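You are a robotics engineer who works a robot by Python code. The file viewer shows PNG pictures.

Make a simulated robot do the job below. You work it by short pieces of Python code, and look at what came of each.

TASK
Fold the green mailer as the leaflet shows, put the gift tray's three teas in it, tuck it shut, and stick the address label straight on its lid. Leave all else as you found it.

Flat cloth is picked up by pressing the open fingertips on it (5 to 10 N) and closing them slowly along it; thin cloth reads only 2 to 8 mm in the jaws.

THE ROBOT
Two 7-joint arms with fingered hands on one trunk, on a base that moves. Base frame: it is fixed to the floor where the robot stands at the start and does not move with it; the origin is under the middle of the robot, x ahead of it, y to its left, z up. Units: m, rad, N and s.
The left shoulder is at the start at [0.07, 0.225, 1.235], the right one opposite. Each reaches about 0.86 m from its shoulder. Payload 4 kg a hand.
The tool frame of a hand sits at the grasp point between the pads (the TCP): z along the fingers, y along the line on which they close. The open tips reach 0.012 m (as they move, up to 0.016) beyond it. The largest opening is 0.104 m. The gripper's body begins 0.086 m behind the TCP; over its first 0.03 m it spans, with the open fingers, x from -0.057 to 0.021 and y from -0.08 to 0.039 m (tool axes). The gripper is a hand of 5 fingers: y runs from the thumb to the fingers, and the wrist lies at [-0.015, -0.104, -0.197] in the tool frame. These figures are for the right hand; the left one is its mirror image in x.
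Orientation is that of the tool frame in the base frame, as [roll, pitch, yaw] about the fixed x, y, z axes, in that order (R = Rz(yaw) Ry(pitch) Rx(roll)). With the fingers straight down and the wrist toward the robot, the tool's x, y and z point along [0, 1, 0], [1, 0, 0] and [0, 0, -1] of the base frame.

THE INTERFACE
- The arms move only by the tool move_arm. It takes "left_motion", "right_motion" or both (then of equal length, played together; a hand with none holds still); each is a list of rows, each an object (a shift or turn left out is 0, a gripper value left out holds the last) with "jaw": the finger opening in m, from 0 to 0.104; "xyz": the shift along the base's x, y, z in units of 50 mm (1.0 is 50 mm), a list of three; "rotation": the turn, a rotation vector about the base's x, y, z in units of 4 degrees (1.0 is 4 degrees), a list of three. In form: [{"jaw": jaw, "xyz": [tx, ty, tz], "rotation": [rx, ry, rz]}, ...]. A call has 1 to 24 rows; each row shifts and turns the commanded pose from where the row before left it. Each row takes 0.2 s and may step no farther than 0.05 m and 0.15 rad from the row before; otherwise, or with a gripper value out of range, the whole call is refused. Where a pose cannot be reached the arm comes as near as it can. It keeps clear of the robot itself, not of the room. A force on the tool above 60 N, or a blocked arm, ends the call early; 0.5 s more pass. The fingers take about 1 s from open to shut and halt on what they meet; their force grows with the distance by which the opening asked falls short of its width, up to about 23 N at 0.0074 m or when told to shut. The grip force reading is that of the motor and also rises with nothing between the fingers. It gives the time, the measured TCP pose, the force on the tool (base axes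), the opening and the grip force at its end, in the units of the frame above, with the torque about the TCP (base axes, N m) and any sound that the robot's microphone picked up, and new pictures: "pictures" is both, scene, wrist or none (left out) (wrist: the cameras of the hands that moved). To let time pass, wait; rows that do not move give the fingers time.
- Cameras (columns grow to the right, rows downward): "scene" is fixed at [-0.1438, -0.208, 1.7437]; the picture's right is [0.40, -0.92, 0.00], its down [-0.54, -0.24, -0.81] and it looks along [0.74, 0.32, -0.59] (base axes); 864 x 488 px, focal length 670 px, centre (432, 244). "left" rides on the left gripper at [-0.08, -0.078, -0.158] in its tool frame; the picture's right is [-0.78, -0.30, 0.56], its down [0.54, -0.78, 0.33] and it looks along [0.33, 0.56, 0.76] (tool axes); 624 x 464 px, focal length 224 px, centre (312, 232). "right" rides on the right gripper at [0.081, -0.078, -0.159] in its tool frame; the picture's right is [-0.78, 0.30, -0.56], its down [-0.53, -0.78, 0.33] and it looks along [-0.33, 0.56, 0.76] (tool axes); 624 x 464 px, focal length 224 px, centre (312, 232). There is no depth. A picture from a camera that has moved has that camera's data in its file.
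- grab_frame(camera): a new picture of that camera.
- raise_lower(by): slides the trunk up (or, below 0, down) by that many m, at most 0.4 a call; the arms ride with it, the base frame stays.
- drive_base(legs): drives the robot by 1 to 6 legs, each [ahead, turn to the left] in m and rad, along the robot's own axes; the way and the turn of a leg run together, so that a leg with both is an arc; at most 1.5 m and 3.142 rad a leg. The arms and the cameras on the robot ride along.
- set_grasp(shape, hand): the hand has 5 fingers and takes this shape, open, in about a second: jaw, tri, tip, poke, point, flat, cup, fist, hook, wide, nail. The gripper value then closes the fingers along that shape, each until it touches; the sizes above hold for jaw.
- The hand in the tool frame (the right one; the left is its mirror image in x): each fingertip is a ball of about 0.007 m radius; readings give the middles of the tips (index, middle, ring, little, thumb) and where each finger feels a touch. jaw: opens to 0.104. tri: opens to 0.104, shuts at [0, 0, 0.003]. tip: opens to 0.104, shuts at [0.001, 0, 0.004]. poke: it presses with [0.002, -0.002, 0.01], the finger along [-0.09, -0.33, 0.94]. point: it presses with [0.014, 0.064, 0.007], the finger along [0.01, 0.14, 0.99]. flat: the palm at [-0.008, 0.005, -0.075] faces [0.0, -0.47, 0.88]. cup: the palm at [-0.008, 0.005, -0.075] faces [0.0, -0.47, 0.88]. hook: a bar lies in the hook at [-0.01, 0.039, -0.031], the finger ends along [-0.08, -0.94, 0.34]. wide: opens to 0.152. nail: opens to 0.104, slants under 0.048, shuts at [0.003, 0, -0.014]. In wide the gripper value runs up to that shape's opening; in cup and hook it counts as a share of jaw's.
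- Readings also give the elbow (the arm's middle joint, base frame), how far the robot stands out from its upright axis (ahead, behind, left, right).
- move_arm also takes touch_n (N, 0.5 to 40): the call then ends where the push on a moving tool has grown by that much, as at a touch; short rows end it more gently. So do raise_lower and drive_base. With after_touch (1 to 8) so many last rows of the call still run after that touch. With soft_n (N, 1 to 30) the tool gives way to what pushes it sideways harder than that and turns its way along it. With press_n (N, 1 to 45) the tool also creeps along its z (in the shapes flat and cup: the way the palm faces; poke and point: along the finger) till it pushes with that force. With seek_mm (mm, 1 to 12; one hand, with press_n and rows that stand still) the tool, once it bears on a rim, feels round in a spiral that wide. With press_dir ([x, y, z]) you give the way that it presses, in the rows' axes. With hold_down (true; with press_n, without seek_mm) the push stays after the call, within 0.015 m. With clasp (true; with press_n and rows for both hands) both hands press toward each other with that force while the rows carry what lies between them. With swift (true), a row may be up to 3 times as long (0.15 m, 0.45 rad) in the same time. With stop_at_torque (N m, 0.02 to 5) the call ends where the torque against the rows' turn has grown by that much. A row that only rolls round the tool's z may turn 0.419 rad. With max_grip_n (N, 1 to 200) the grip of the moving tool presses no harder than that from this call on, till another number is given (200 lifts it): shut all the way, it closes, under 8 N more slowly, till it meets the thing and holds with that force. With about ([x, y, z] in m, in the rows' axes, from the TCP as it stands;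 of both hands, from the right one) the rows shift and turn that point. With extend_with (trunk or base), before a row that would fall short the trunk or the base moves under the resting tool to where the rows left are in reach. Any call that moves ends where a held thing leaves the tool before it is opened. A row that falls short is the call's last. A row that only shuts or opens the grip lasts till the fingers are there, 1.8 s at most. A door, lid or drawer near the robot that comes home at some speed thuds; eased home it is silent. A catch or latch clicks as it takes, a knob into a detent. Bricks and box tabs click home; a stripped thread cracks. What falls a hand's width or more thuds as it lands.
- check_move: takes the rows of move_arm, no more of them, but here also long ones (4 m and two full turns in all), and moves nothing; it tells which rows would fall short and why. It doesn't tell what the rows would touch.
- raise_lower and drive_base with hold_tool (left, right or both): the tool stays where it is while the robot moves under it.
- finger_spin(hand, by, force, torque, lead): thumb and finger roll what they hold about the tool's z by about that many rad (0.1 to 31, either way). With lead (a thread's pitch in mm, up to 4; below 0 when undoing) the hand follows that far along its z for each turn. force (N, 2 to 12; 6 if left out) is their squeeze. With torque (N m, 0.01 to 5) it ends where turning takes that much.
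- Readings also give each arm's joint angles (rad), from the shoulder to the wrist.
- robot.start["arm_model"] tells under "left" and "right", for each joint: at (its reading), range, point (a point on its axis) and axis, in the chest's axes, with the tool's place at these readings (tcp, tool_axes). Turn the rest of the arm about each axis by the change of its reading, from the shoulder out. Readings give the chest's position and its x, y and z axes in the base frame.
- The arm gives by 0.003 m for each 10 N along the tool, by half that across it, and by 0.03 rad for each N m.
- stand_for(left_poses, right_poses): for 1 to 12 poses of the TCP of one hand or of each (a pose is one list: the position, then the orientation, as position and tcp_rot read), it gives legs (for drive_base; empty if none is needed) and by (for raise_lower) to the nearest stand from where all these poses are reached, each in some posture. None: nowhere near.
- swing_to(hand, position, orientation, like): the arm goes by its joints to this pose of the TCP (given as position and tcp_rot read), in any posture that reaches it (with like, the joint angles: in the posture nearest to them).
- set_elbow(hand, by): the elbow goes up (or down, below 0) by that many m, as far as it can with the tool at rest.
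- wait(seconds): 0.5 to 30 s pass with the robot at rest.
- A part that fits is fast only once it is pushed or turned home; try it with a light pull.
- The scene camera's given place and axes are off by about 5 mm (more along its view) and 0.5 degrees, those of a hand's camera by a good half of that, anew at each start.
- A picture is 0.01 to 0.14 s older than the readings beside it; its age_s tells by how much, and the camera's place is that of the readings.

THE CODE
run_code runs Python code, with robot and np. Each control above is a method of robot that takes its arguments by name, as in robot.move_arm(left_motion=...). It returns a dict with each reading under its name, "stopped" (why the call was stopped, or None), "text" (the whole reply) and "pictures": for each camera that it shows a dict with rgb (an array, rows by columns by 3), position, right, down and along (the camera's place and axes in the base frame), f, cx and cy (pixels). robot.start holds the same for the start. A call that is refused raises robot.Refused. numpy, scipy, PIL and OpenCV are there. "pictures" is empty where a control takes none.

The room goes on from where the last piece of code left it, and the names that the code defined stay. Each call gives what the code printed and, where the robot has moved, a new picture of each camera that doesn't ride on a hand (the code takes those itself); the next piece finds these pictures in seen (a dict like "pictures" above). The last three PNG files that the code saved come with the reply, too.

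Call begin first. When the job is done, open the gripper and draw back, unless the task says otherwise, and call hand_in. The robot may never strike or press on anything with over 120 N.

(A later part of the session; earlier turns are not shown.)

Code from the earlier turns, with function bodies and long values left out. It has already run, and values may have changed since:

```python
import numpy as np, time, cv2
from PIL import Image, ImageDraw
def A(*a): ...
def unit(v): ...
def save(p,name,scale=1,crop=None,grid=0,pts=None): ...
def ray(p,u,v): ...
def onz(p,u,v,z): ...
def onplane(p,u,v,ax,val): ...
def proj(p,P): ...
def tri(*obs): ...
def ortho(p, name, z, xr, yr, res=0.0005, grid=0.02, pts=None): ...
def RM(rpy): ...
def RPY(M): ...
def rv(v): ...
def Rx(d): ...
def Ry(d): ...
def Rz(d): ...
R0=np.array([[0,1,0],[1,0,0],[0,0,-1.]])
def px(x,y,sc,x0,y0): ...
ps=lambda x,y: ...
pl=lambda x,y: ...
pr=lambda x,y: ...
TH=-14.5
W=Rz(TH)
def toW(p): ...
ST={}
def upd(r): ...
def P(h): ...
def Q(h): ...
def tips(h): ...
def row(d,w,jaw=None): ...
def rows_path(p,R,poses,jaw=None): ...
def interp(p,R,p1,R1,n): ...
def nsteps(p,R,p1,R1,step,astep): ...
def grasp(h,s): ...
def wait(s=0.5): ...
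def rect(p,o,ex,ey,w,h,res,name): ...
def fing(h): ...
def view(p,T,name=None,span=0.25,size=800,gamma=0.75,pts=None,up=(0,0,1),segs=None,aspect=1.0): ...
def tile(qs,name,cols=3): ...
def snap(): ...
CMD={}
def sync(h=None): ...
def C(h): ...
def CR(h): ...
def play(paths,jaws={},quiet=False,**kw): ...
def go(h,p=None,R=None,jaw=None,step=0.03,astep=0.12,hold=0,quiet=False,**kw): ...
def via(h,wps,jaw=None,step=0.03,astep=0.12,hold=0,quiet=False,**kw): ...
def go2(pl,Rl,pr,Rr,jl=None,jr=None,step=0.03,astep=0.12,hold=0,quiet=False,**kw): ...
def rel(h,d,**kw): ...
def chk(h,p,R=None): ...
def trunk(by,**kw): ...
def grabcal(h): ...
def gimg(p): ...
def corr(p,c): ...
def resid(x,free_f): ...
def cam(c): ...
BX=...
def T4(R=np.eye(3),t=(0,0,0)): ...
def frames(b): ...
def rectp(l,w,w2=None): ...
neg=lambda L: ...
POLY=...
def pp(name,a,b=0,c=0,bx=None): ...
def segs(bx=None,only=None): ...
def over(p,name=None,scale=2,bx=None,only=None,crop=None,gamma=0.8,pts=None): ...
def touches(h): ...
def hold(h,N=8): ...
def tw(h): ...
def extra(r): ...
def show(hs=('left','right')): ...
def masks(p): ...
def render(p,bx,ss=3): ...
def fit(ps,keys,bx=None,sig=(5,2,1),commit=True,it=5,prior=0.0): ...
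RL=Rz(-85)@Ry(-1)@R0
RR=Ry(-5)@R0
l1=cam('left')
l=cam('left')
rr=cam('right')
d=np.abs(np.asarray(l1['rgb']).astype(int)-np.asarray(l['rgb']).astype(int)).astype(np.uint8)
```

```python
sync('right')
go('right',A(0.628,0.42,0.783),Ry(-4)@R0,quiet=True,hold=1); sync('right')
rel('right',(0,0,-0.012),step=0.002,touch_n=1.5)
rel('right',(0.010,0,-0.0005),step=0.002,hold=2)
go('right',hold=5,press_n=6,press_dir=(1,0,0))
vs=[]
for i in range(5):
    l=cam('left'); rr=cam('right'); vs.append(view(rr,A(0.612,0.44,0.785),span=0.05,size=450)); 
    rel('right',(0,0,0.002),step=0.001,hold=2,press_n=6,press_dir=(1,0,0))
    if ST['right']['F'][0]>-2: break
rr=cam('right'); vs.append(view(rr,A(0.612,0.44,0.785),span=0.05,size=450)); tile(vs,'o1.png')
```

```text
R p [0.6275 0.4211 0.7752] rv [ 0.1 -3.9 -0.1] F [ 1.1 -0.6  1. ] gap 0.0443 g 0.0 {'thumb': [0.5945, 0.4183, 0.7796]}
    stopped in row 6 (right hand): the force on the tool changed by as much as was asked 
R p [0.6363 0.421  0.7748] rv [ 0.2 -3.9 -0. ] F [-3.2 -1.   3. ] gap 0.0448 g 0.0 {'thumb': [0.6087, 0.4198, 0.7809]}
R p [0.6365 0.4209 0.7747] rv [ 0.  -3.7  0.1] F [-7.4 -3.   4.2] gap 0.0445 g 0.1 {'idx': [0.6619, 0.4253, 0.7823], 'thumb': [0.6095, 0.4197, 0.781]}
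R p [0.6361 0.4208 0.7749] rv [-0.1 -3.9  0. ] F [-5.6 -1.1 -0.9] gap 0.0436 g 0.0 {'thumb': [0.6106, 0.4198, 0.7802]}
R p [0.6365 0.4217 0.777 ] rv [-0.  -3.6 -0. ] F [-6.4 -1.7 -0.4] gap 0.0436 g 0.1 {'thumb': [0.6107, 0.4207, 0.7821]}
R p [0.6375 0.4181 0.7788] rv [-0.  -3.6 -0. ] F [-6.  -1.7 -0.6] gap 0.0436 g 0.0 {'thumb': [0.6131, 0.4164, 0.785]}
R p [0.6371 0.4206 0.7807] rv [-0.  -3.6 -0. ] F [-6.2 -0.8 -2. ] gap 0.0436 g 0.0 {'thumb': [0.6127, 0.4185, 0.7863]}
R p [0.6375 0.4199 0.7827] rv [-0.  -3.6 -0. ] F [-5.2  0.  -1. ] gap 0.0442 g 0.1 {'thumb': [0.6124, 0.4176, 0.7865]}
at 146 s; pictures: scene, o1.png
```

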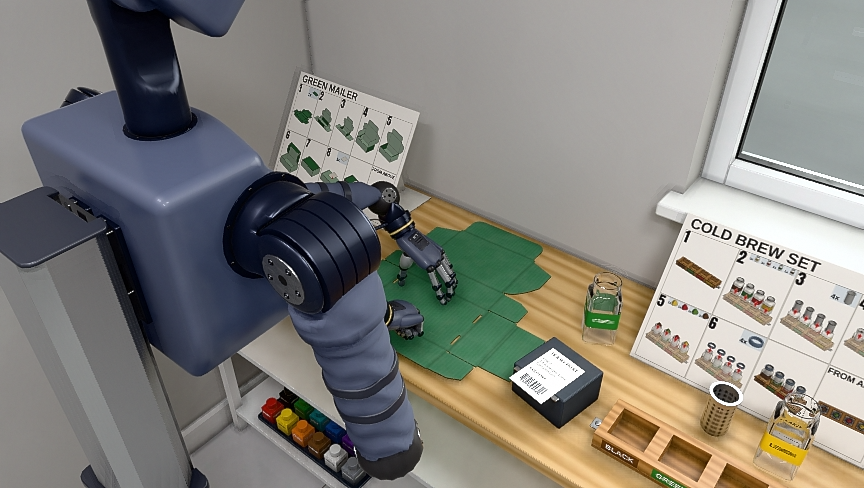

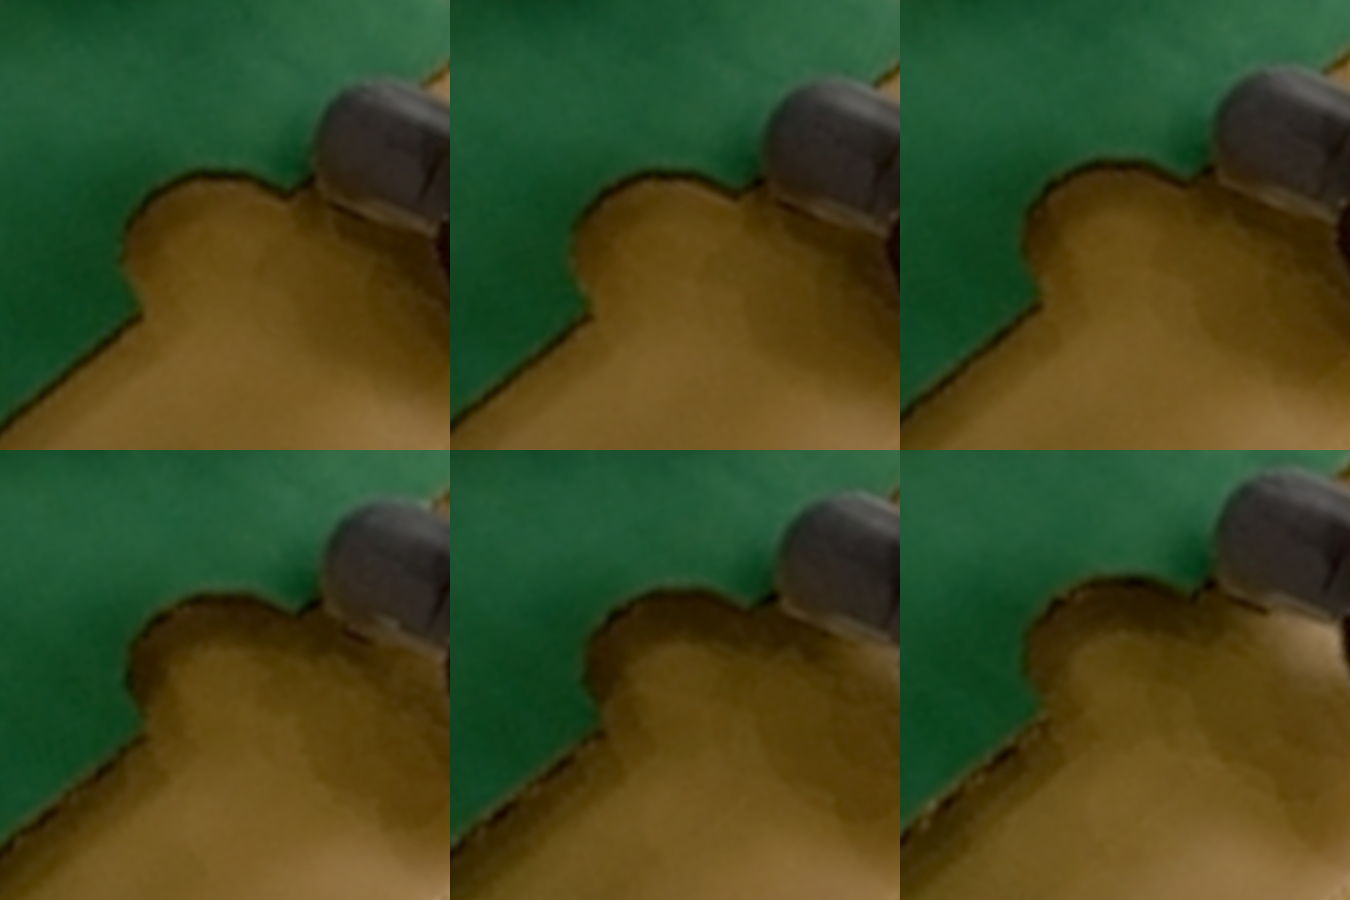

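```python
BX['front']=6
H=pp('front',0,0.025); print(H)
for i in range(6):
    e=P('right')+Q('right')@A(0,-0.0255,-0.0068); d=H-e; d[1]=0; th=np.degrees(np.arctan2(-d[2],d[0])); u=unit(d); t=A(-u[2],0,u[0])
    print('th',round(th,1),'r',round(np.linalg.norm(d),4),'Ft',round(ST['right']['F']@t,2))
    dd=unit(u-0.04*t)
    rel('right',t*0.005,step=0.00125,hold=2,press_n=5,press_dir=dd)
    if ST['right']['F']@u>-2: break
l=cam('left'); rr=cam('right'); BX['front']=th; fit([l,rr],['x','y','yaw','front'],sig=(4,2,1))
tile([over(l,scale=1.4),over(rr,scale=1.4)],'o1.png')
```

```text
[0.6793 0.4161 0.781 ]
th 5.8 r 0.0681 Ft -1.52
R p [0.6423 0.4215 0.7887] rv [-0.  -4.  -0.1] F [0.3 0.3 0.2] gap 0.0434 g 0.1 
fit {'x': 0.7556, 'y': 0.4414, 'yaw': 1.2, 'front': 1.1} cost 428.8 info [71.48 14.85 69.52 20.  ]
at 148 s; pictures: scene, o1.png
```

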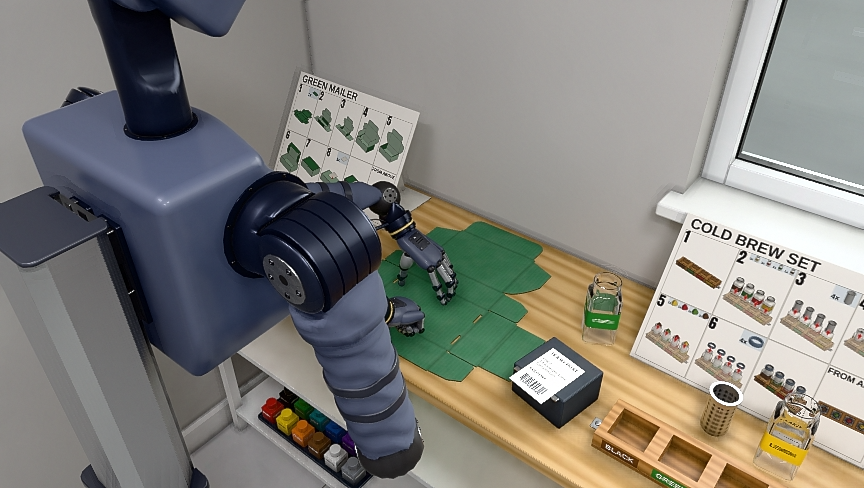

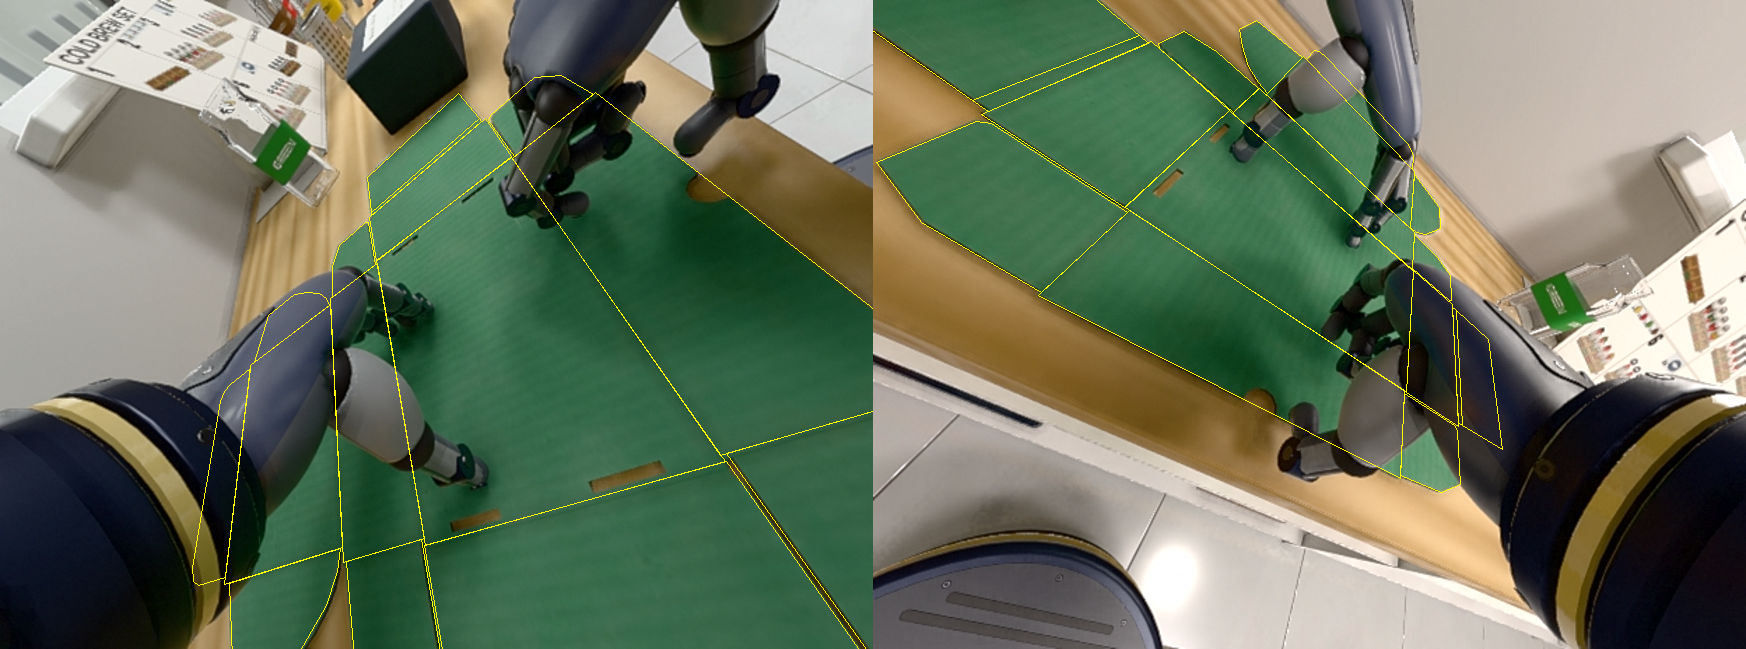

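```python
lib7=r'''
def settle(h):
    # free air: make my record of the command agree with the measured pose
    tgt=CMD[h]; sync(h); return go(h,tgt[0],tgt[1],quiet=True,hold=1)
def lift(h,d,R=None,**kw):
    sync(h); r=go(h,P(h)+np.array(d,float),R,quiet=True,hold=2,**kw); sync(h); return r
def caps(a,b,r0,r1=None,n=None):
    a=np.array(a,float);b=np.array(b,float); r1=r0 if r1 is None else r1
    n=n or max(2,int(np.linalg.norm(b-a)/(0.7*min(r0,r1)))+1)
    return [np.r_[a+(b-a)*t,r0+(r1-r0)*t] for t in np.linspace(0,1,n)]
def chain(pts,r): return sum([caps(pts[i],pts[i+1],r[i],r[i+1]) for i in range(len(pts)-1)],[])
MCP=[(0.009,0.030,-0.070),(-0.010,0.031,-0.070),(-0.028,0.027,-0.073),(-0.045,0.021,-0.078)]
def handmodel(shape,gap=0.0):
    S={}
    S['palm']=sum([caps((x,0.026,-0.074),(x*0.7-0.005,-0.035,-0.122),0.014,0.02) for x in (0.008,-0.012,-0.03,-0.044)],[])
    S['cuff']=caps((-0.015,-0.05,-0.135),(-0.015,-0.104,-0.197),0.034,0.045)
    S['cam']=caps((0.084,-0.083,-0.167),(0.09,-0.095,-0.18),0.02)+caps((0.085,-0.09,-0.18),(0,-0.1,-0.19),0.01)
    rr=[0.01,0.0095,0.009,0.0075]
    curl=[None,[MCP[1],(-0.01,0.026,-0.026),(-0.009,0.001,-0.028),(-0.009,-0.005,-0.048)],[MCP[2],(-0.027,0.022,-0.031),(-0.026,-0.002,-0.035),(-0.025,-0.008,-0.056)],[MCP[3],(-0.042,0.016,-0.042),(-0.039,-0.004,-0.044),(-0.037,-0.009,-0.061)]]
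    g=gap/2+0.007; TB=(0.008,-0.014,-0.095); rt=[0.017,0.012,0.011,0.0075]
    for i in (1,2,3): S['f%d'%i]=chain(curl[i],rr)
    if shape=='point':
        S['f0']=chain([MCP[0],(0.012,0.052,-0.036),(0.013,0.058,-0.014),(0.0135,0.062,0.0)],rr); S['th']=chain([TB,(0.016,0.003,-0.066),(0.018,0.02,-0.043),(0.018,0.033,-0.027)],rt)
    elif shape=='poke':
        S['f0']=chain([MCP[0],(0.006,0.022,-0.033),(0.004,0.010,-0.012),(0.002,0.002,0.003)],rr); S['th']=chain([TB,(0.012,-0.028,-0.06),(0.012,-0.008,-0.035),(0.011,0.008,-0.04)],rt)
    elif shape=='fist':
        S['f0']=chain([MCP[0],(0.007,0.027,-0.028),(0.006,0.003,-0.033),(0.005,-0.006,-0.058)],rr); S['th']=chain([TB,(0.018,-0.018,-0.06),(0.02,0.0,-0.032),(0.02,0.018,-0.02)],rt)
    elif shape=='nail' and gap<0.048:
        S['f0']=chain([MCP[0],(0.005,0.028+g*0.65,-0.035),(0.003,g+0.014,-0.017),(0.002,g,-0.0145)],rr); S['th']=chain([TB,(0.005,-0.04-0.2*g,-0.06),(0.002,-g-0.02,-0.022),(0.001,-g,-0.015)],rt)
    else:
        S['f0']=chain([MCP[0],(0.005,0.024+g*0.52,-0.034),(0.003,0.012+g*0.83,-0.012),(0.002,g,0.003)],rr); S['th']=chain([TB,(0.005,-0.028-0.42*g,-0.056),(0.002,-0.014-0.8*g,-0.02),(0,-g,0.002)],rt)
        if shape in('jaw','tri'):
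            for i,(x,z) in list(zip((1,2,3),((-0.011,0.004),(-0.028,0),(-0.043,-0.016))))[:3 if shape=='jaw' else 1]:
                S['f%d'%i]=chain([MCP[i],(x,0.024+g*0.52,z-0.037),(x,0.012+g*0.83,z-0.015),(x,g,z)],rr)
    return {k:np.array(v) for k,v in S.items()}
def handW(h,p,R,shape,gap=0.0):
    out={}
    for k,v in handmodel(shape,gap).items():
        c=v[:,:3]*(A(-1,1,1) if h=='left' else 1); out[k]=np.c_[np.array(p)+c@R.T,v[:,3]]
    return out
def dbox(c,lo,hi):
    q=np.maximum(np.array(lo)-c,c-np.array(hi)); return np.linalg.norm(np.maximum(q,0),axis=1)+np.minimum(q.max(1),0)
OBS=dict(table=((0.581,-2,0.745),(1.2,1.14,0.78)),wall=((1.115,-2,0),(2,2,3)),lwall=((-1,1.135,0),(2,2,3)),disp=((0.635,0.045,0.78),(0.80,0.185,0.85)),bottle=((0.865,0.075,0.78),(0.935,0.145,0.94)),tray=((0.675,0.742,0.78),(0.835,1.03,0.797)),leaf=((0.92,0.71,0.78),(1.115,1.13,0.86)),leaf2=((0.965,0.71,0.78),(1.115,1.13,1.05)),leafR=((0.885,-0.6,0.78),(1.115,0.04,1.1)),rack=((0.65,-0.5,0.78),(0.76,0.0,0.83)))
def dpoly(c,Fm,L):
    q=(c-Fm[:3,3])@Fm[:3,:3]; L=np.array(L); d=np.full(len(c),9.); sg=np.zeros(len(c)); ins=np.zeros(len(c),bool)
    for i in range(len(L)):
        a,b=L[i],L[(i+1)%len(L)]; e=b-a; t=np.clip(((q[:,:2]-a)@e)/(e@e),0,1); d=np.minimum(d,np.linalg.norm(q[:,:2]-a-t[:,None]*e,axis=1))
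        if a[1]!=b[1]: ins^=((a[1]>q[:,1])!=(b[1]>q[:,1]))&(q[:,0]<a[0]+(q[:,1]-a[1])*e[0]/e[1])
    return np.hypot(np.where(ins,0,d),q[:,2])
def clear(h,p,R,shape,gap=0.0,bx=None,other=None,lim=0.008,skiptip=False):
    Hm=handW(h,p,R,shape,gap); F=frames(bx or BX); out={}
    if skiptip: Hm['f0']=Hm['f0'][:-2]
    names=np.concatenate([[k]*len(v) for k,v in Hm.items()]); S=np.vstack(list(Hm.values())); c,r=S[:,:3],S[:,3]
    def add(n,d):
        i=np.argmin(d)
        if d[i]<lim: out[str(names[i])+'/'+n]=int(round(d[i]*1000))
    for n,(lo,hi) in OBS.items(): add(n,dbox(c,lo,hi)-r)
    for n,L in POLY.items(): add(n,dpoly(c,F[n],L)-r-0.001)
    if other is not None:
        for k,v in other.items(): add('o.'+k,(np.linalg.norm(c[:,None]-v[None,:,:3],axis=2)-v[None,:,3]).min(1)-r-0.01)
    return out
def now(h): return handW(h,P(h),Q(h),ST[h]['shape'],ST[h]['gap'])
TIP={'point':A(0.0135,0.062,0.0),'poke':A(0.002,0.002,0.003)}
def tipoff(h,shape): return TIP[shape]*(A(-1,1,1) if h=='left' else 1)
def tcp_for(h,shape,tip,R): return np.array(tip,float)-R@tipoff(h,shape)
def drawhand(p,Hm,im,scale,x0=0,y0=0):
    d=ImageDraw.Draw(im)
    for v in Hm.values():
        for s in v:
            z=(s[:3]-p['position'])@p['along']
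            if z>0.03:
                x,y=(proj(p,s[:3])-A(x0,y0))*scale; r=s[3]*p['f']/z*scale; d.ellipse([x-r,y-r,x+r,y+r],outline=(255,0,255))
    return im
'''
open('lib7.py','w').write(lib7); exec(lib7)
im1=drawhand(l,now('right'),over(l,scale=3,crop=(300,0,624,240)),3,300,0)
im2=drawhand(rr,now('left'),over(rr,scale=3,crop=(150,0,474,240)),3,150,0)
tile([im1,im2],'o1.png')
ortho(rr,'o2.png',0.78,(0.55,0.65),(0.3,0.65),res=0.0003,grid=0.01)
lift('right',(-0.02,-0.1,0.1)); lift('left',(0,0,0.012)); show()
```

```text
!! off by [-0.0007  0.0015 -0.0103] 1.1759963532772555
L p [0.7843 0.4764 0.794 ] rv [ -1.1  -0.3 -85.3] F [-0.2 -0.3 -1.1] gap 0.0966 g 0.1 
R p [0.6244 0.3207 0.8891] rv [ 0.1 -3.7 -0.1] F [0.1 0.  0.2] gap 0.0436 g 0.1
at 151 s; pictures: scene, o1.png, o2.png
```

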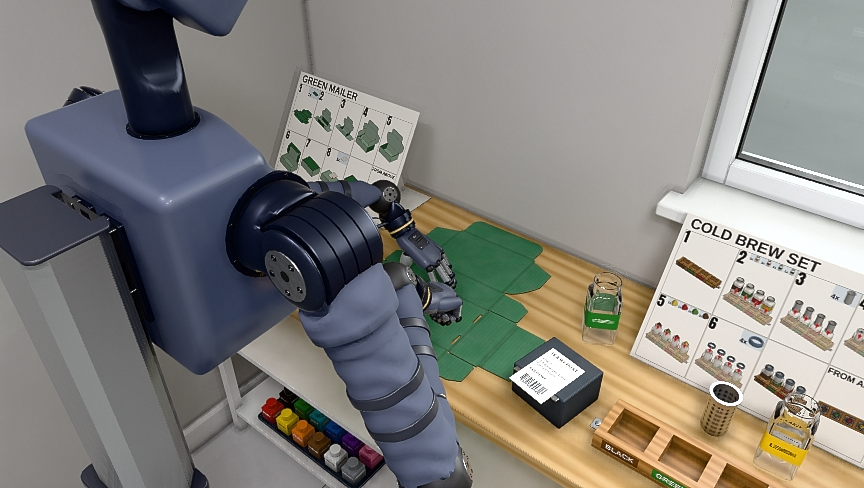

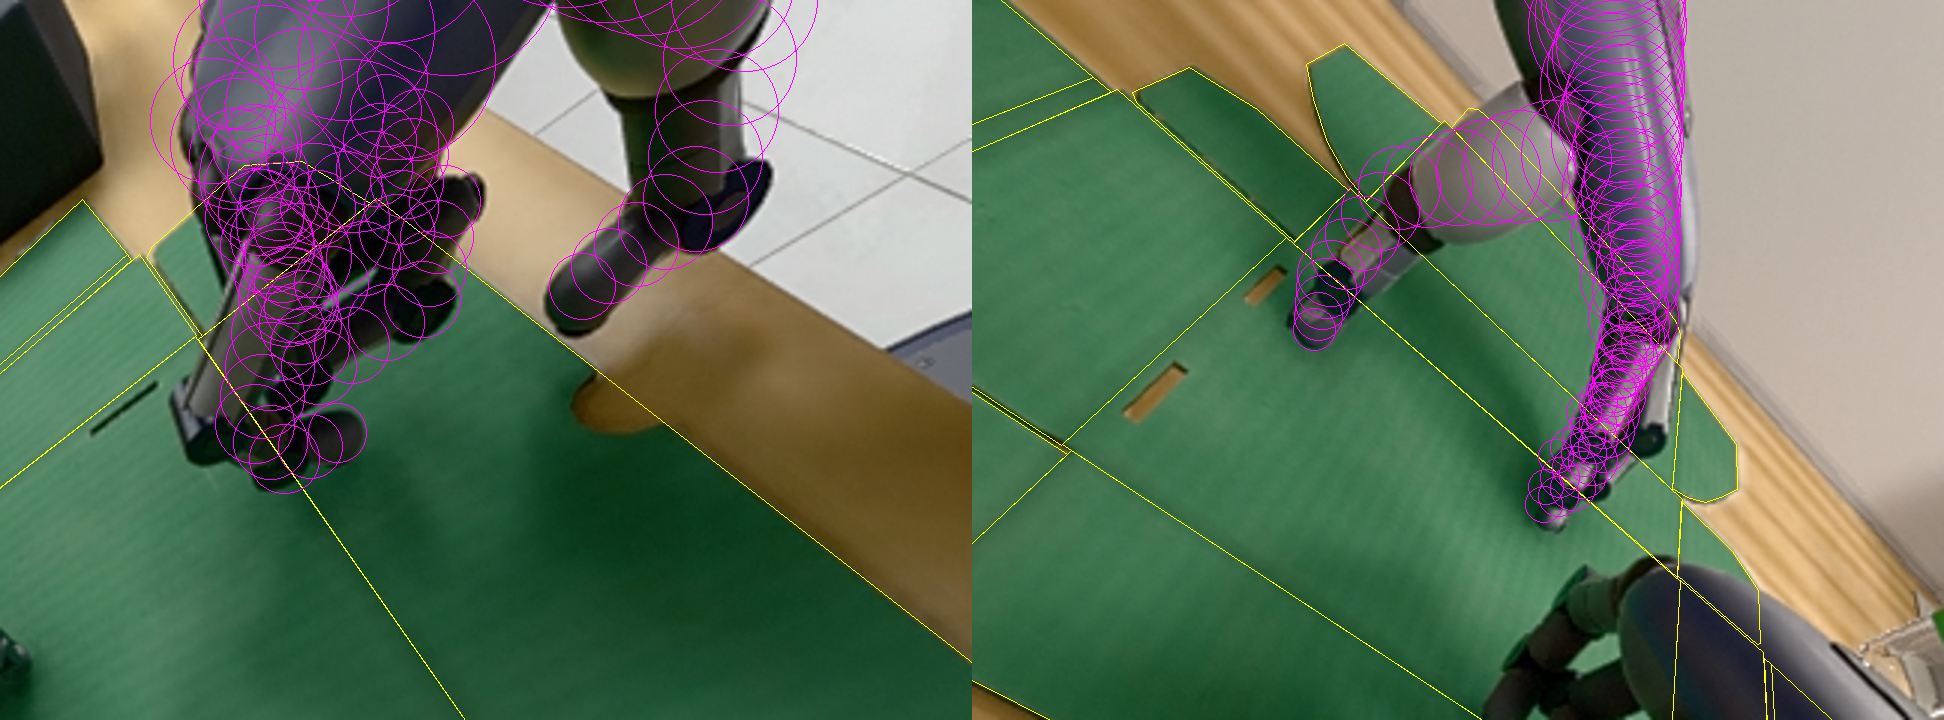

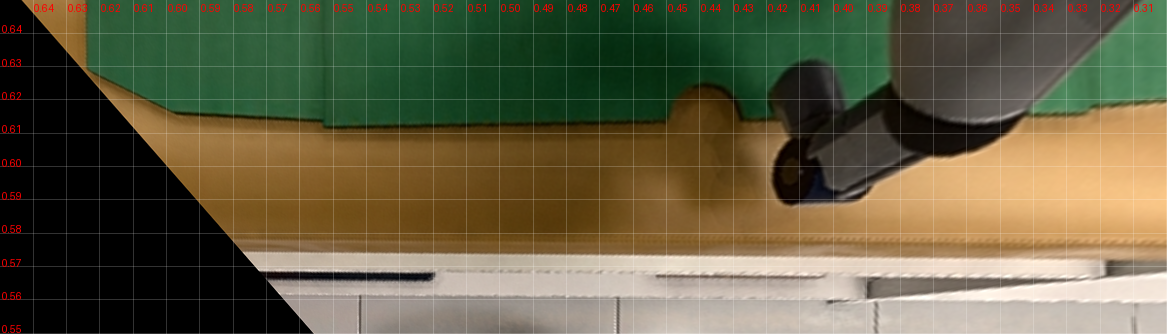

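```python
lib7=lib7.replace("(0.005,0.028+g*0.65,-0.035)","(0.005,0.034+g*0.8,-0.033)").replace("0.024+g*0.52,-0.034","0.026+g*0.62,-0.034").replace("0.024+g*0.52,z-0.037","0.026+g*0.62,z-0.037").replace("table=((0.581","table=((0.578")
open('lib7.py','w').write(lib7); exec(lib7)
go('right',A(0.64,0.27,0.95),R0,quiet=True)
go('left',hold=6,press_n=8,press_dir=(0,0,-1))
p=P('left'); Rr=Q('left')
via('left',[(p+A(-0.01,0.015,0),Rr),(p+A(-0.085,0.018,0),Rz(-1.2)@Rr)],step=0.008,press_n=8,press_dir=(0,0,-1),hold=1)
l=cam('left'); rr=cam('right'); BX.update(x=BX['x']-0.085,y=BX['y']+0.018,yaw=0,front=0); fit([l,rr],['x','y','yaw'],sig=(8,4,2,1))
tile([over(l,scale=1.4),over(rr,scale=1.4)],'o1.png')
```

```text
L p [0.783  0.4749 0.7925] rv [ -1.5  -1.3 -85.3] F [-2.5  3.2  9.7] gap 0.0936 g 0.1 {'mid': [0.7991, 0.4167, 0.7828], 'thumb': [0.7761, 0.5356, 0.7826]}
L p [0.7019 0.4931 0.7933] rv [ -0.8  -1.4 -86. ] F [4.5 0.2 9.4] gap 0.0916 g 0.0 {'mid': [0.7154, 0.4345, 0.7825], 'thumb': [0.6962, 0.548, 0.783]}
fit {'x': 0.7484, 'y': 0.4348, 'yaw': 5.2} cost 2569.9 info [51.76 11.09 48.72]
at 159 s; pictures: scene, o1.png
```

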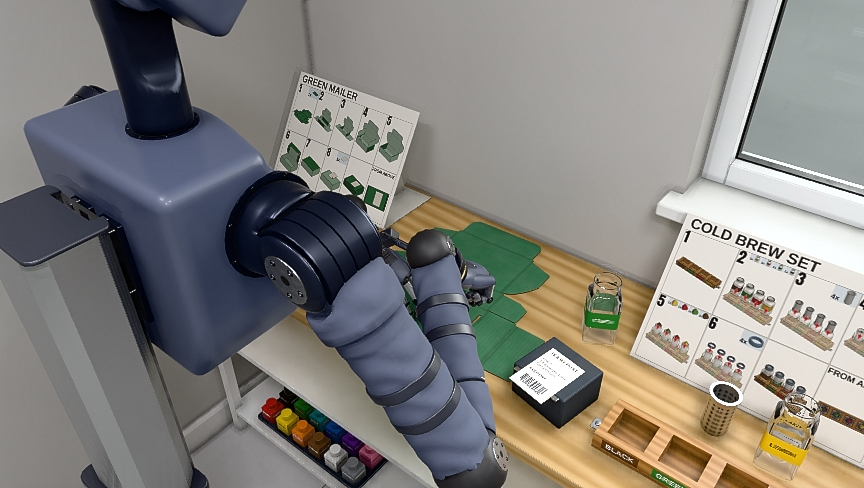

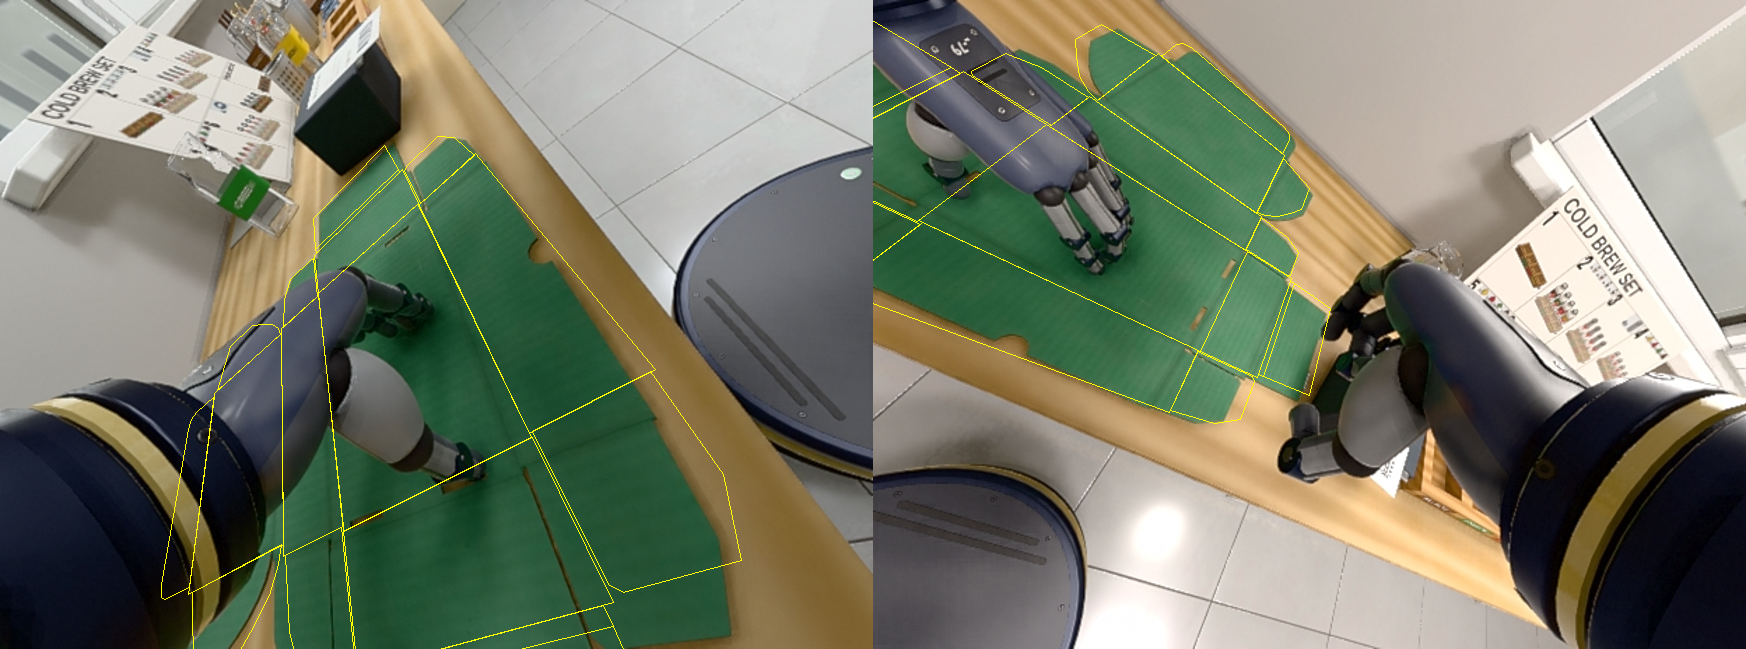

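```python
lift('left',(0,0.03,0.08))
grasp('left','flat'); print(ST['left']['tips'])
BX.update(x=0.755,y=0.442,yaw=1.0); l=cam('left'); rr=cam('right'); fit([l,rr],['x','y','yaw'],sig=(4,2,1))
TIP['flat']=A(-0.0107,0.0987,-0.0118)
RL=Rz(-50)@Ry(-8)@R0
t=pp('base',0,0,0.02)
go('left',tcp_for('left','flat',t+A(0,0,0.03),RL),RL,quiet=True)
go('left',tcp_for('left','flat',t,RL),RL,hold=1); print(tips('left'))
rel('left',(0,0,-0.02),step=0.002,touch_n=2)
go('left',hold=4,press_n=5,press_dir=(0,0,-1))
rel('left',(-0.015,0.012,0),step=0.004,press_n=5,press_dir=(0,0,-1),hold=1)
l=cam('left'); rr=cam('right'); fit([l,rr],['x','y','yaw'],sig=(8,4,2,1))
tile([over(l,scale=1.4),over(rr,scale=1.4)],'o1.png')
```

```text
!! off by [-0.0025  0.0016 -0.0073] 1.1613564364639073
[[-0.0124  0.0943 -0.022 ]
 [ 0.0105  0.1046 -0.0178]
 [ 0.0329  0.0951 -0.0208]
 [ 0.0527  0.0707 -0.0294]
 [-0.0482  0.0526 -0.0449]]
fit {'x': 0.7513, 'y': 0.443, 'yaw': 1.6} cost 533.5 info [28.27  8.91 33.19]
L p [0.6798 0.5088 0.7777] rv [ -3.7  -7.4 -49.6] F [ 0.  -0.4  0.6] gap 0.0 g 0.1 
[[0.7287 0.4329 0.8128]
 [0.7548 0.4375 0.8121]
 [0.7647 0.4578 0.8142]
 [0.7659 0.492  0.8219]
 [0.681  0.4444 0.8321]]
L p [0.6809 0.5098 0.757 ] rv [ -3.7  -7.4 -49.6] F [ 0.3 -0.4 -0.1] gap 0.0 g 0.0 
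L p [0.6797 0.5094 0.7515] rv [ -4.1  -8.  -49.4] F [0.  1.1 2.5] gap 0.096 g 0.0 {'mid': [0.7559, 0.4373, 0.783]}
L p [0.6678 0.5209 0.7498] rv [ -4.1  -8.3 -49.5] F [ 1.8 -0.6  5.2] gap 0.0003 g 0.0 {'mid': [0.7427, 0.4488, 0.7819]}
fit {'x': 0.7437, 'y': 0.4493, 'yaw': 1.1} cost 629.5 info [44.75 11.96 37.65]
at 169 s; pictures: scene, o1.png
```

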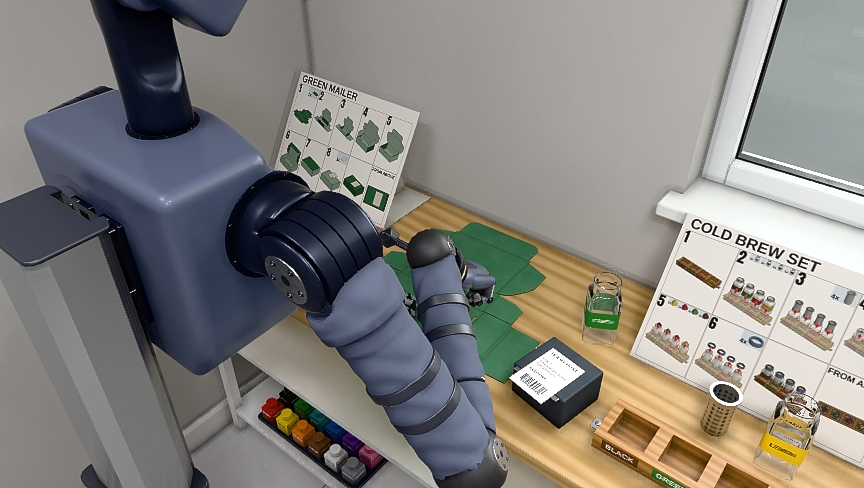

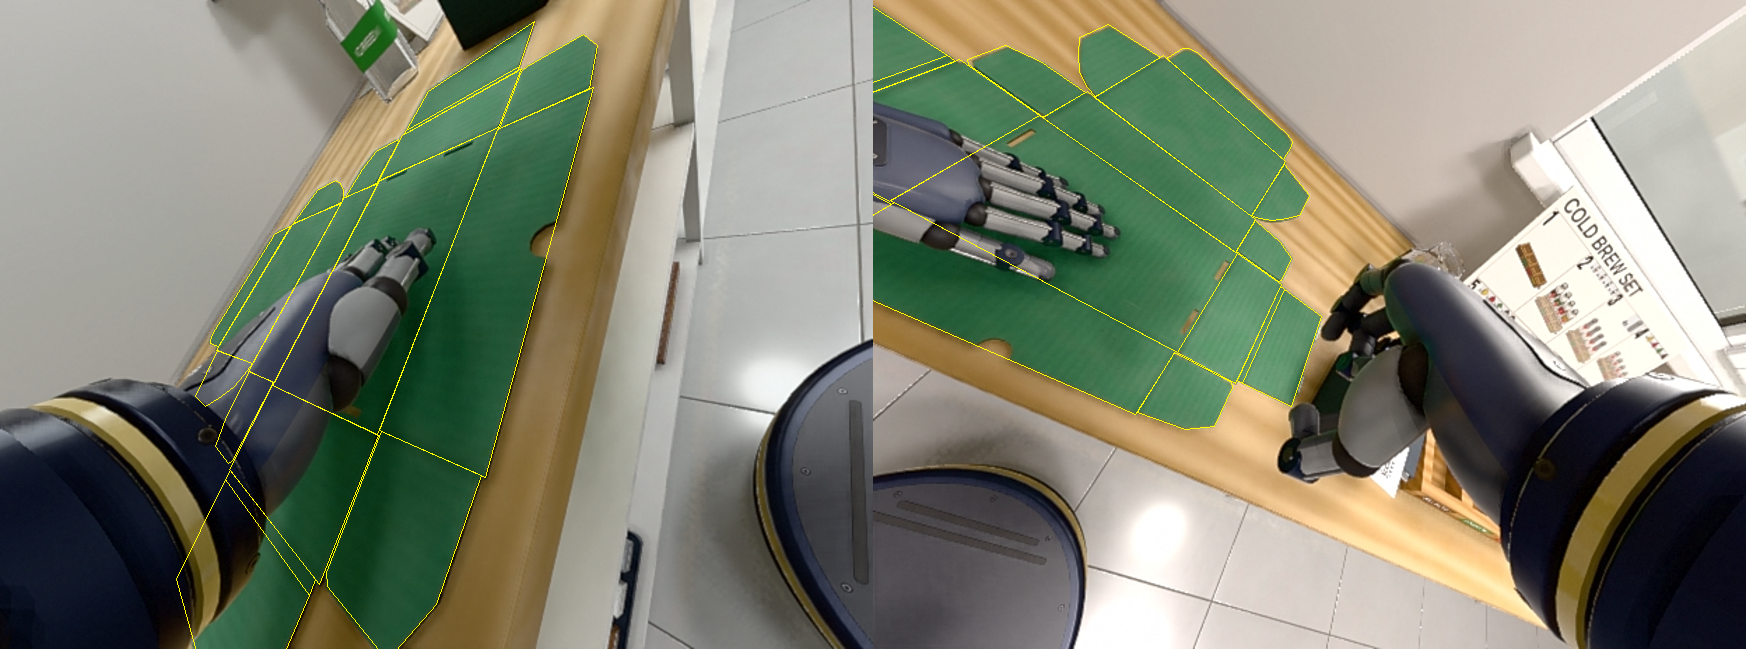

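```python
rel('left',(-0.072,0.008,0),step=0.006,press_n=5,press_dir=(0,0,-1),hold=1)
BX.update(x=BX['x']-0.068,y=BX['y']+0.007)
l=cam('left'); rr=cam('right'); fit([l,rr],['x','y','yaw'],sig=(8,4,2,1))
tile([over(l,scale=1.4),over(rr,scale=1.4)],'o1.png')
```

```text
L p [0.5944 0.5295 0.7513] rv [ -4.2  -8.6 -49.4] F [ 2.2 -1.9  5.5] gap 0.0003 g 0.1 {'mid': [0.6684, 0.459, 0.7825]}
fit {'x': 0.7094, 'y': 0.4546, 'yaw': 0.3} cost 483.1 info [25.39 10.12 29.55]
at 172 s; pictures: scene, o1.png
```

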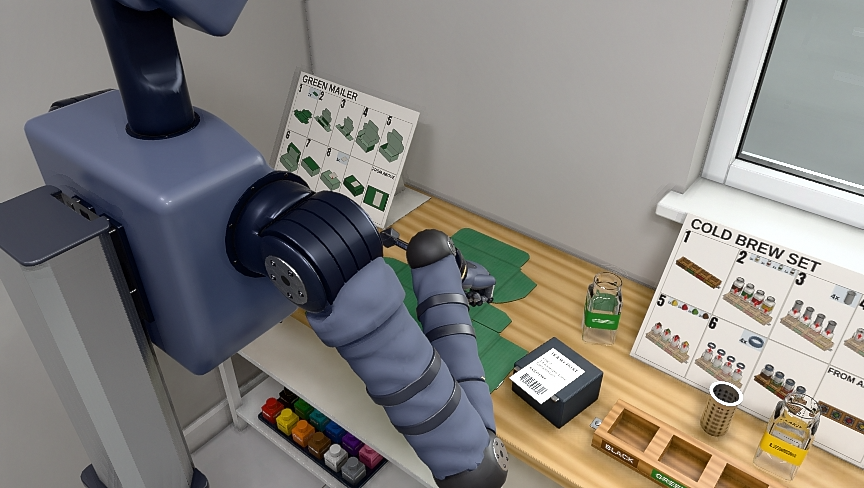

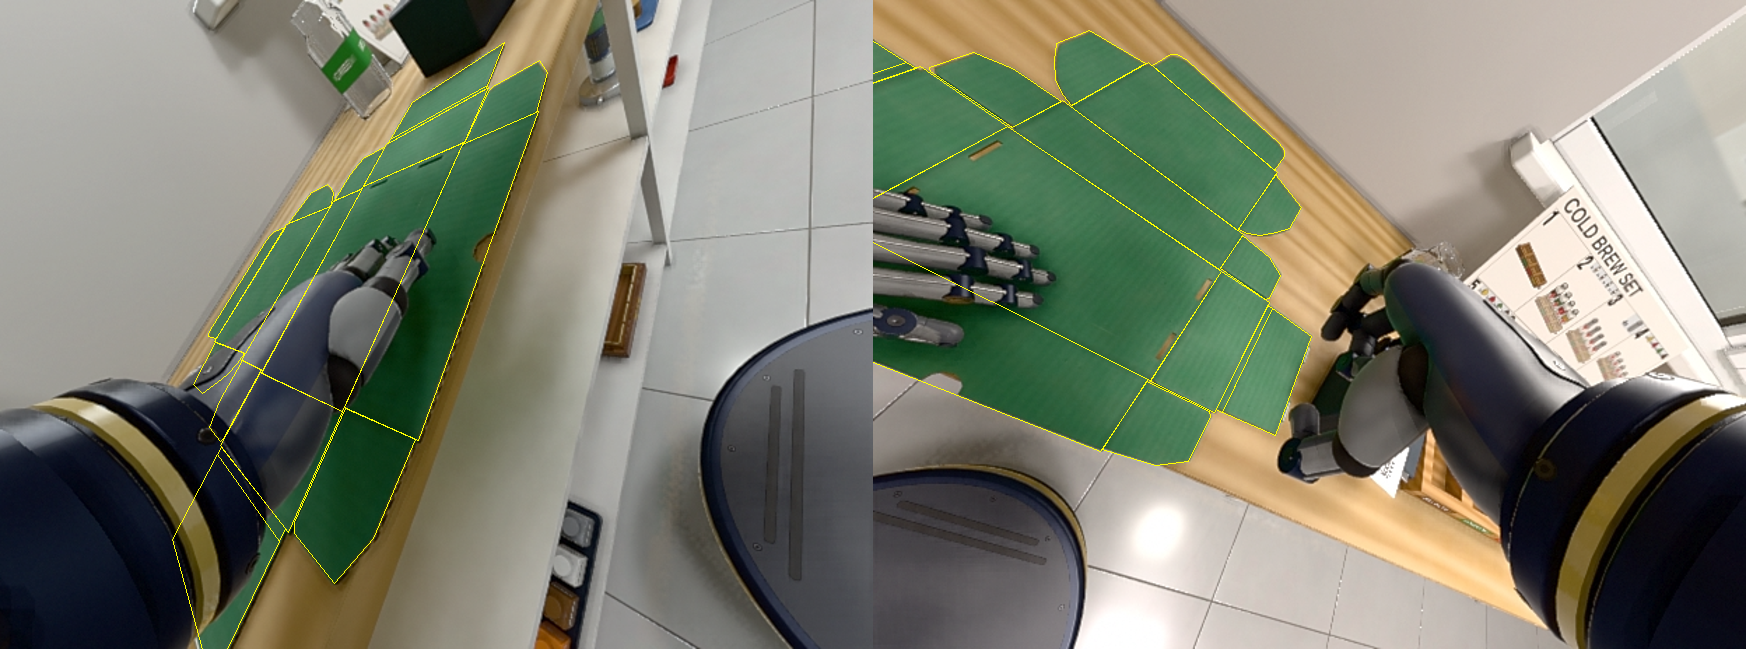

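```python
def drive(legs,**kw):
    r=upd(robot.drive_base(legs=legs,**kw)); sync(); xy=r['robot x, y, heading']; print('robot',(W.T@A(xy[0],xy[1],0))[:2],round(np.degrees(xy[2])-TH,1),r['stopped']); return r
lift('left',(0,0,0.05))
drive([[-0.10,0]])
go('right',A(0.62,0.22,0.95),R0,quiet=True)
TIP['flat']=A(-0.0107,0.104,-0.018)
t=pp('base',0.065,0,0.02)
go('left',tcp_for('left','flat',t+A(0,0,0.02),RL),RL,quiet=True)
go('left',tcp_for('left','flat',t-A(0,0,0.005),RL),RL,hold=1,quiet=True)
rel('left',(0,0,-0.02),step=0.002,touch_n=2)
go('left',hold=3,press_n=5,press_dir=(0,0,-1),quiet=True)
rel('left',(-0.13,0.0,0),step=0.006,press_n=5,press_dir=(0,0,-1),hold=1)
BX.update(x=BX['x']-0.065)
l=cam('left'); rr=cam('right'); fit([l,rr],['x','y','yaw'],sig=(8,4,2,1))
tile([over(l,scale=1.2),over(rr,scale=1.2)],'o1.png')
```

```text
robot [0.1211 0.4351] -0.3 None
L p [0.7027 0.526  0.7531] rv [ -3.3  -7.9 -50.1] F [-0.4  1.4  2.1] gap 0.0003 g 0.0 {'mid': [0.7764, 0.4541, 0.7832]}
    stopped in row 8 (left hand): the force on the tool changed by as much as was asked 
L p [0.5751 0.5254 0.7519] rv [ -3.8  -9.  -49.7] F [ 1.6 -0.1  6.4] gap 0.0003 g 0.1 {'mid': [0.6497, 0.4549, 0.7833]}
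fit {'x': 0.6496, 'y': 0.4571, 'yaw': 0.5} cost 745.8 info [36.17 11.32 40.08]
at 188 s; pictures: scene, o1.png
```

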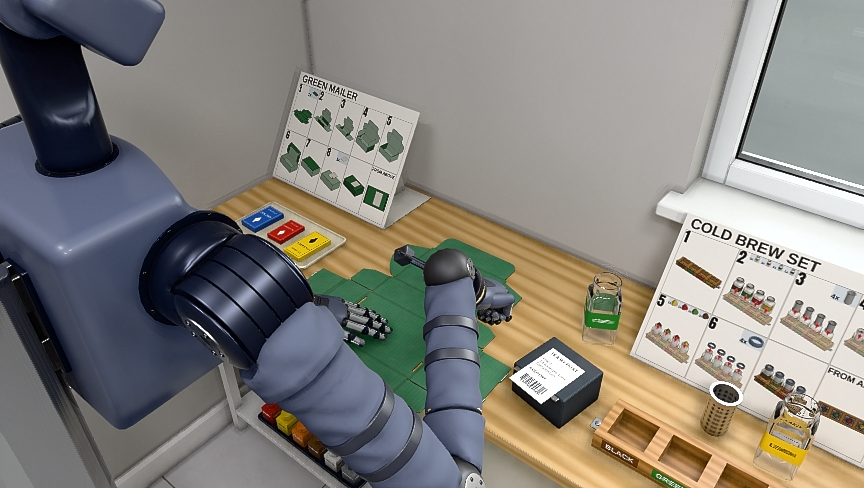

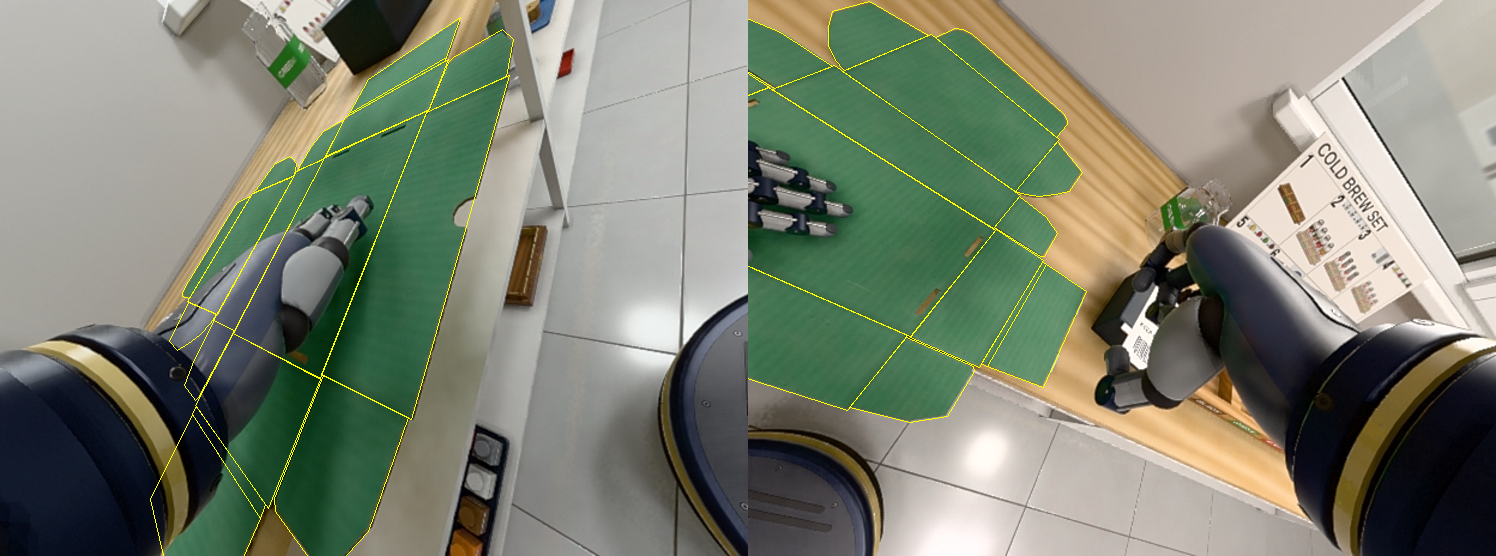

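```python
lift('left',(0,0.02,0.08))
grasp('left','jaw'); grasp('right','point')
RLh=Rz(-88)@Ry(-1)@R0
def holdat(h,p,R,N=18,z0=0.83,zt=0.80):
    go(h,A(p[0],p[1],z0),R,quiet=True,hold=1); settle(h)
    go(h,A(p[0],p[1],zt),R,quiet=True)
    rel(h,(0,0,-0.02),step=0.002,touch_n=3,quiet=True)
    hold(h,N)
holdat('left',pp('base',0,0.025),RLh,20)
def front_pose(th,rho=0.05,b=0.055):
    bx={**BX,'front':th}; t=pp('front',rho,b,-0.008,bx)
    R=Rz(15)@Ry(np.interp(th,[-15,0,45,90,130],[-70,-70,-55,-38,-30]))@R0
    return tcp_for('right','point',t,R),R,bx
for th in (-12,0,20,45,70,90,110,130):
    p,R,bx=front_pose(th); print(th,p,clear('right',p,R,'point',bx={**bx,'front':max(th,0)},other=now('left'),skiptip=True))
p,R,_=front_pose(-12)
print(chk('right',[(A(0.48,0.3,0.9),Rz(15)@Ry(-40)@R0),(p+A(-0.04,0,0),R),(p,R)]+[front_pose(th)[:2] for th in (0,30,60,90,120)]))
```

```text
!! off by [-0.004   0.0015 -0.0041] 1.460619504442245
L p [0.6499 0.4821 0.7932] rv [ -0.7  -1.1 -87.8] F [ 0.1 -0.2  1. ] gap 0.0966 g 0.1 {'mid': [0.6597, 0.4196, 0.7838]}
    stopped in row 6 (left hand): the force on the tool changed by as much as was asked 
L p [0.6514 0.4809 0.7925] rv [ -1.   -2.2 -88. ] F [-3.5  4.5 20.3] gap 0.095 g 0.0 {'mid': [0.6616, 0.4189, 0.7825], 'thumb': [0.6458, 0.5466, 0.7834]}
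-12 [0.5114 0.3824 0.7045] {'f0/front': 6}
0 [0.5086 0.3824 0.7147] {'f0/front': -3}
20 [0.5025 0.3807 0.7352] {'f0/front': 0}
45 [0.5037 0.3788 0.7599] {'f0/front': 4}
70 [0.5125 0.3769 0.781 ] {'f0/front': 7}
90 [0.5239 0.3756 0.7928] {}
110 [0.539  0.3751 0.7961] {}
130 [0.5532 0.3747 0.7934] {}
right hand would fall short: row 2, 3, 4 (row 2: the arm is stretched; short by 0.008 m and 0.017 rad; another posture of the arm reaches the last pose; with extend_with the robot looks for a place from which the rows are in reach)
at 200 s; pictures: scene
```

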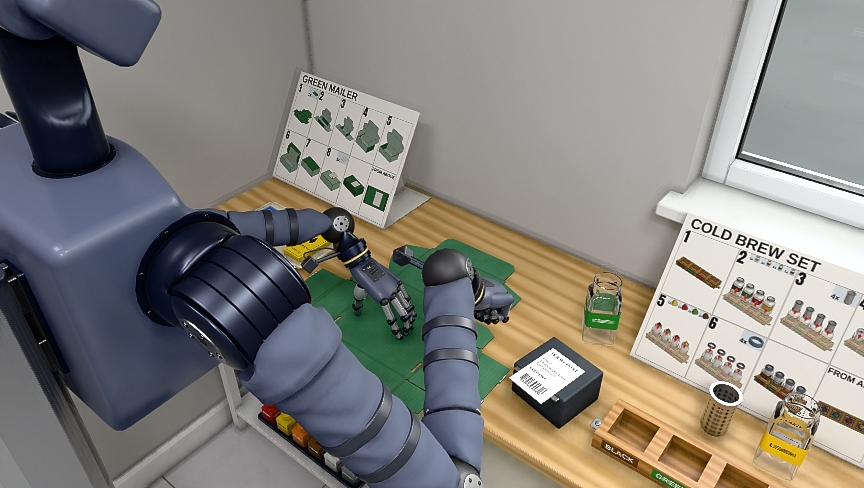

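```python
lift('left',(0,0,0.05))
trunk(-0.13,hold_tool='both'); show(); print(ST['r']['chest position'])
def front_pose(th,rho=0.05,b=0.055):
    bx={**BX,'front':th}; t=pp('front',rho,b,-0.008,bx)
    R=Rz(15)@Ry(np.interp(th,[-15,0,45,90,130],[-75,-75,-58,-40,-30]))@R0
    return tcp_for('right','point',t,R),R,bx
p,R,_=front_pose(-12)
print(chk('right',[(A(0.46,0.3,0.9),Rz(15)@Ry(-40)@R0),(p+A(-0.04,0,0),R),(p,R)]+[front_pose(th)[:2] for th in (0,30,60,90,120)]))
print(chk('left',pp('base',0,0.025,0.012),RLh))
```

```text
!! off by [-0.0014  0.0002 -0.0099] 1.2938654226759
L p [0.6493 0.4817 0.8331] rv [ -0.5  -0.8 -87.9] F [-0.1 -0.2 -0.1] gap 0.1011 g 0.1 
R p [0.621  0.2192 0.9509] rv [-0.1 -0.2  0.2] F [0.1 0.4 0. ] gap 0.0961 g 0.1 
[0.2264, 0.3903, 1.1854]
right hand would fall short: row 1, 2 (row 1: joint 4 at its end (1 is at the shoulder); short by 0.116 m and 0.454 rad; another posture of the arm reaches the last pose; with extend_with the robot looks for a place from which the rows are in reach)
every row is in reach
at 205 s; pictures: scene
```

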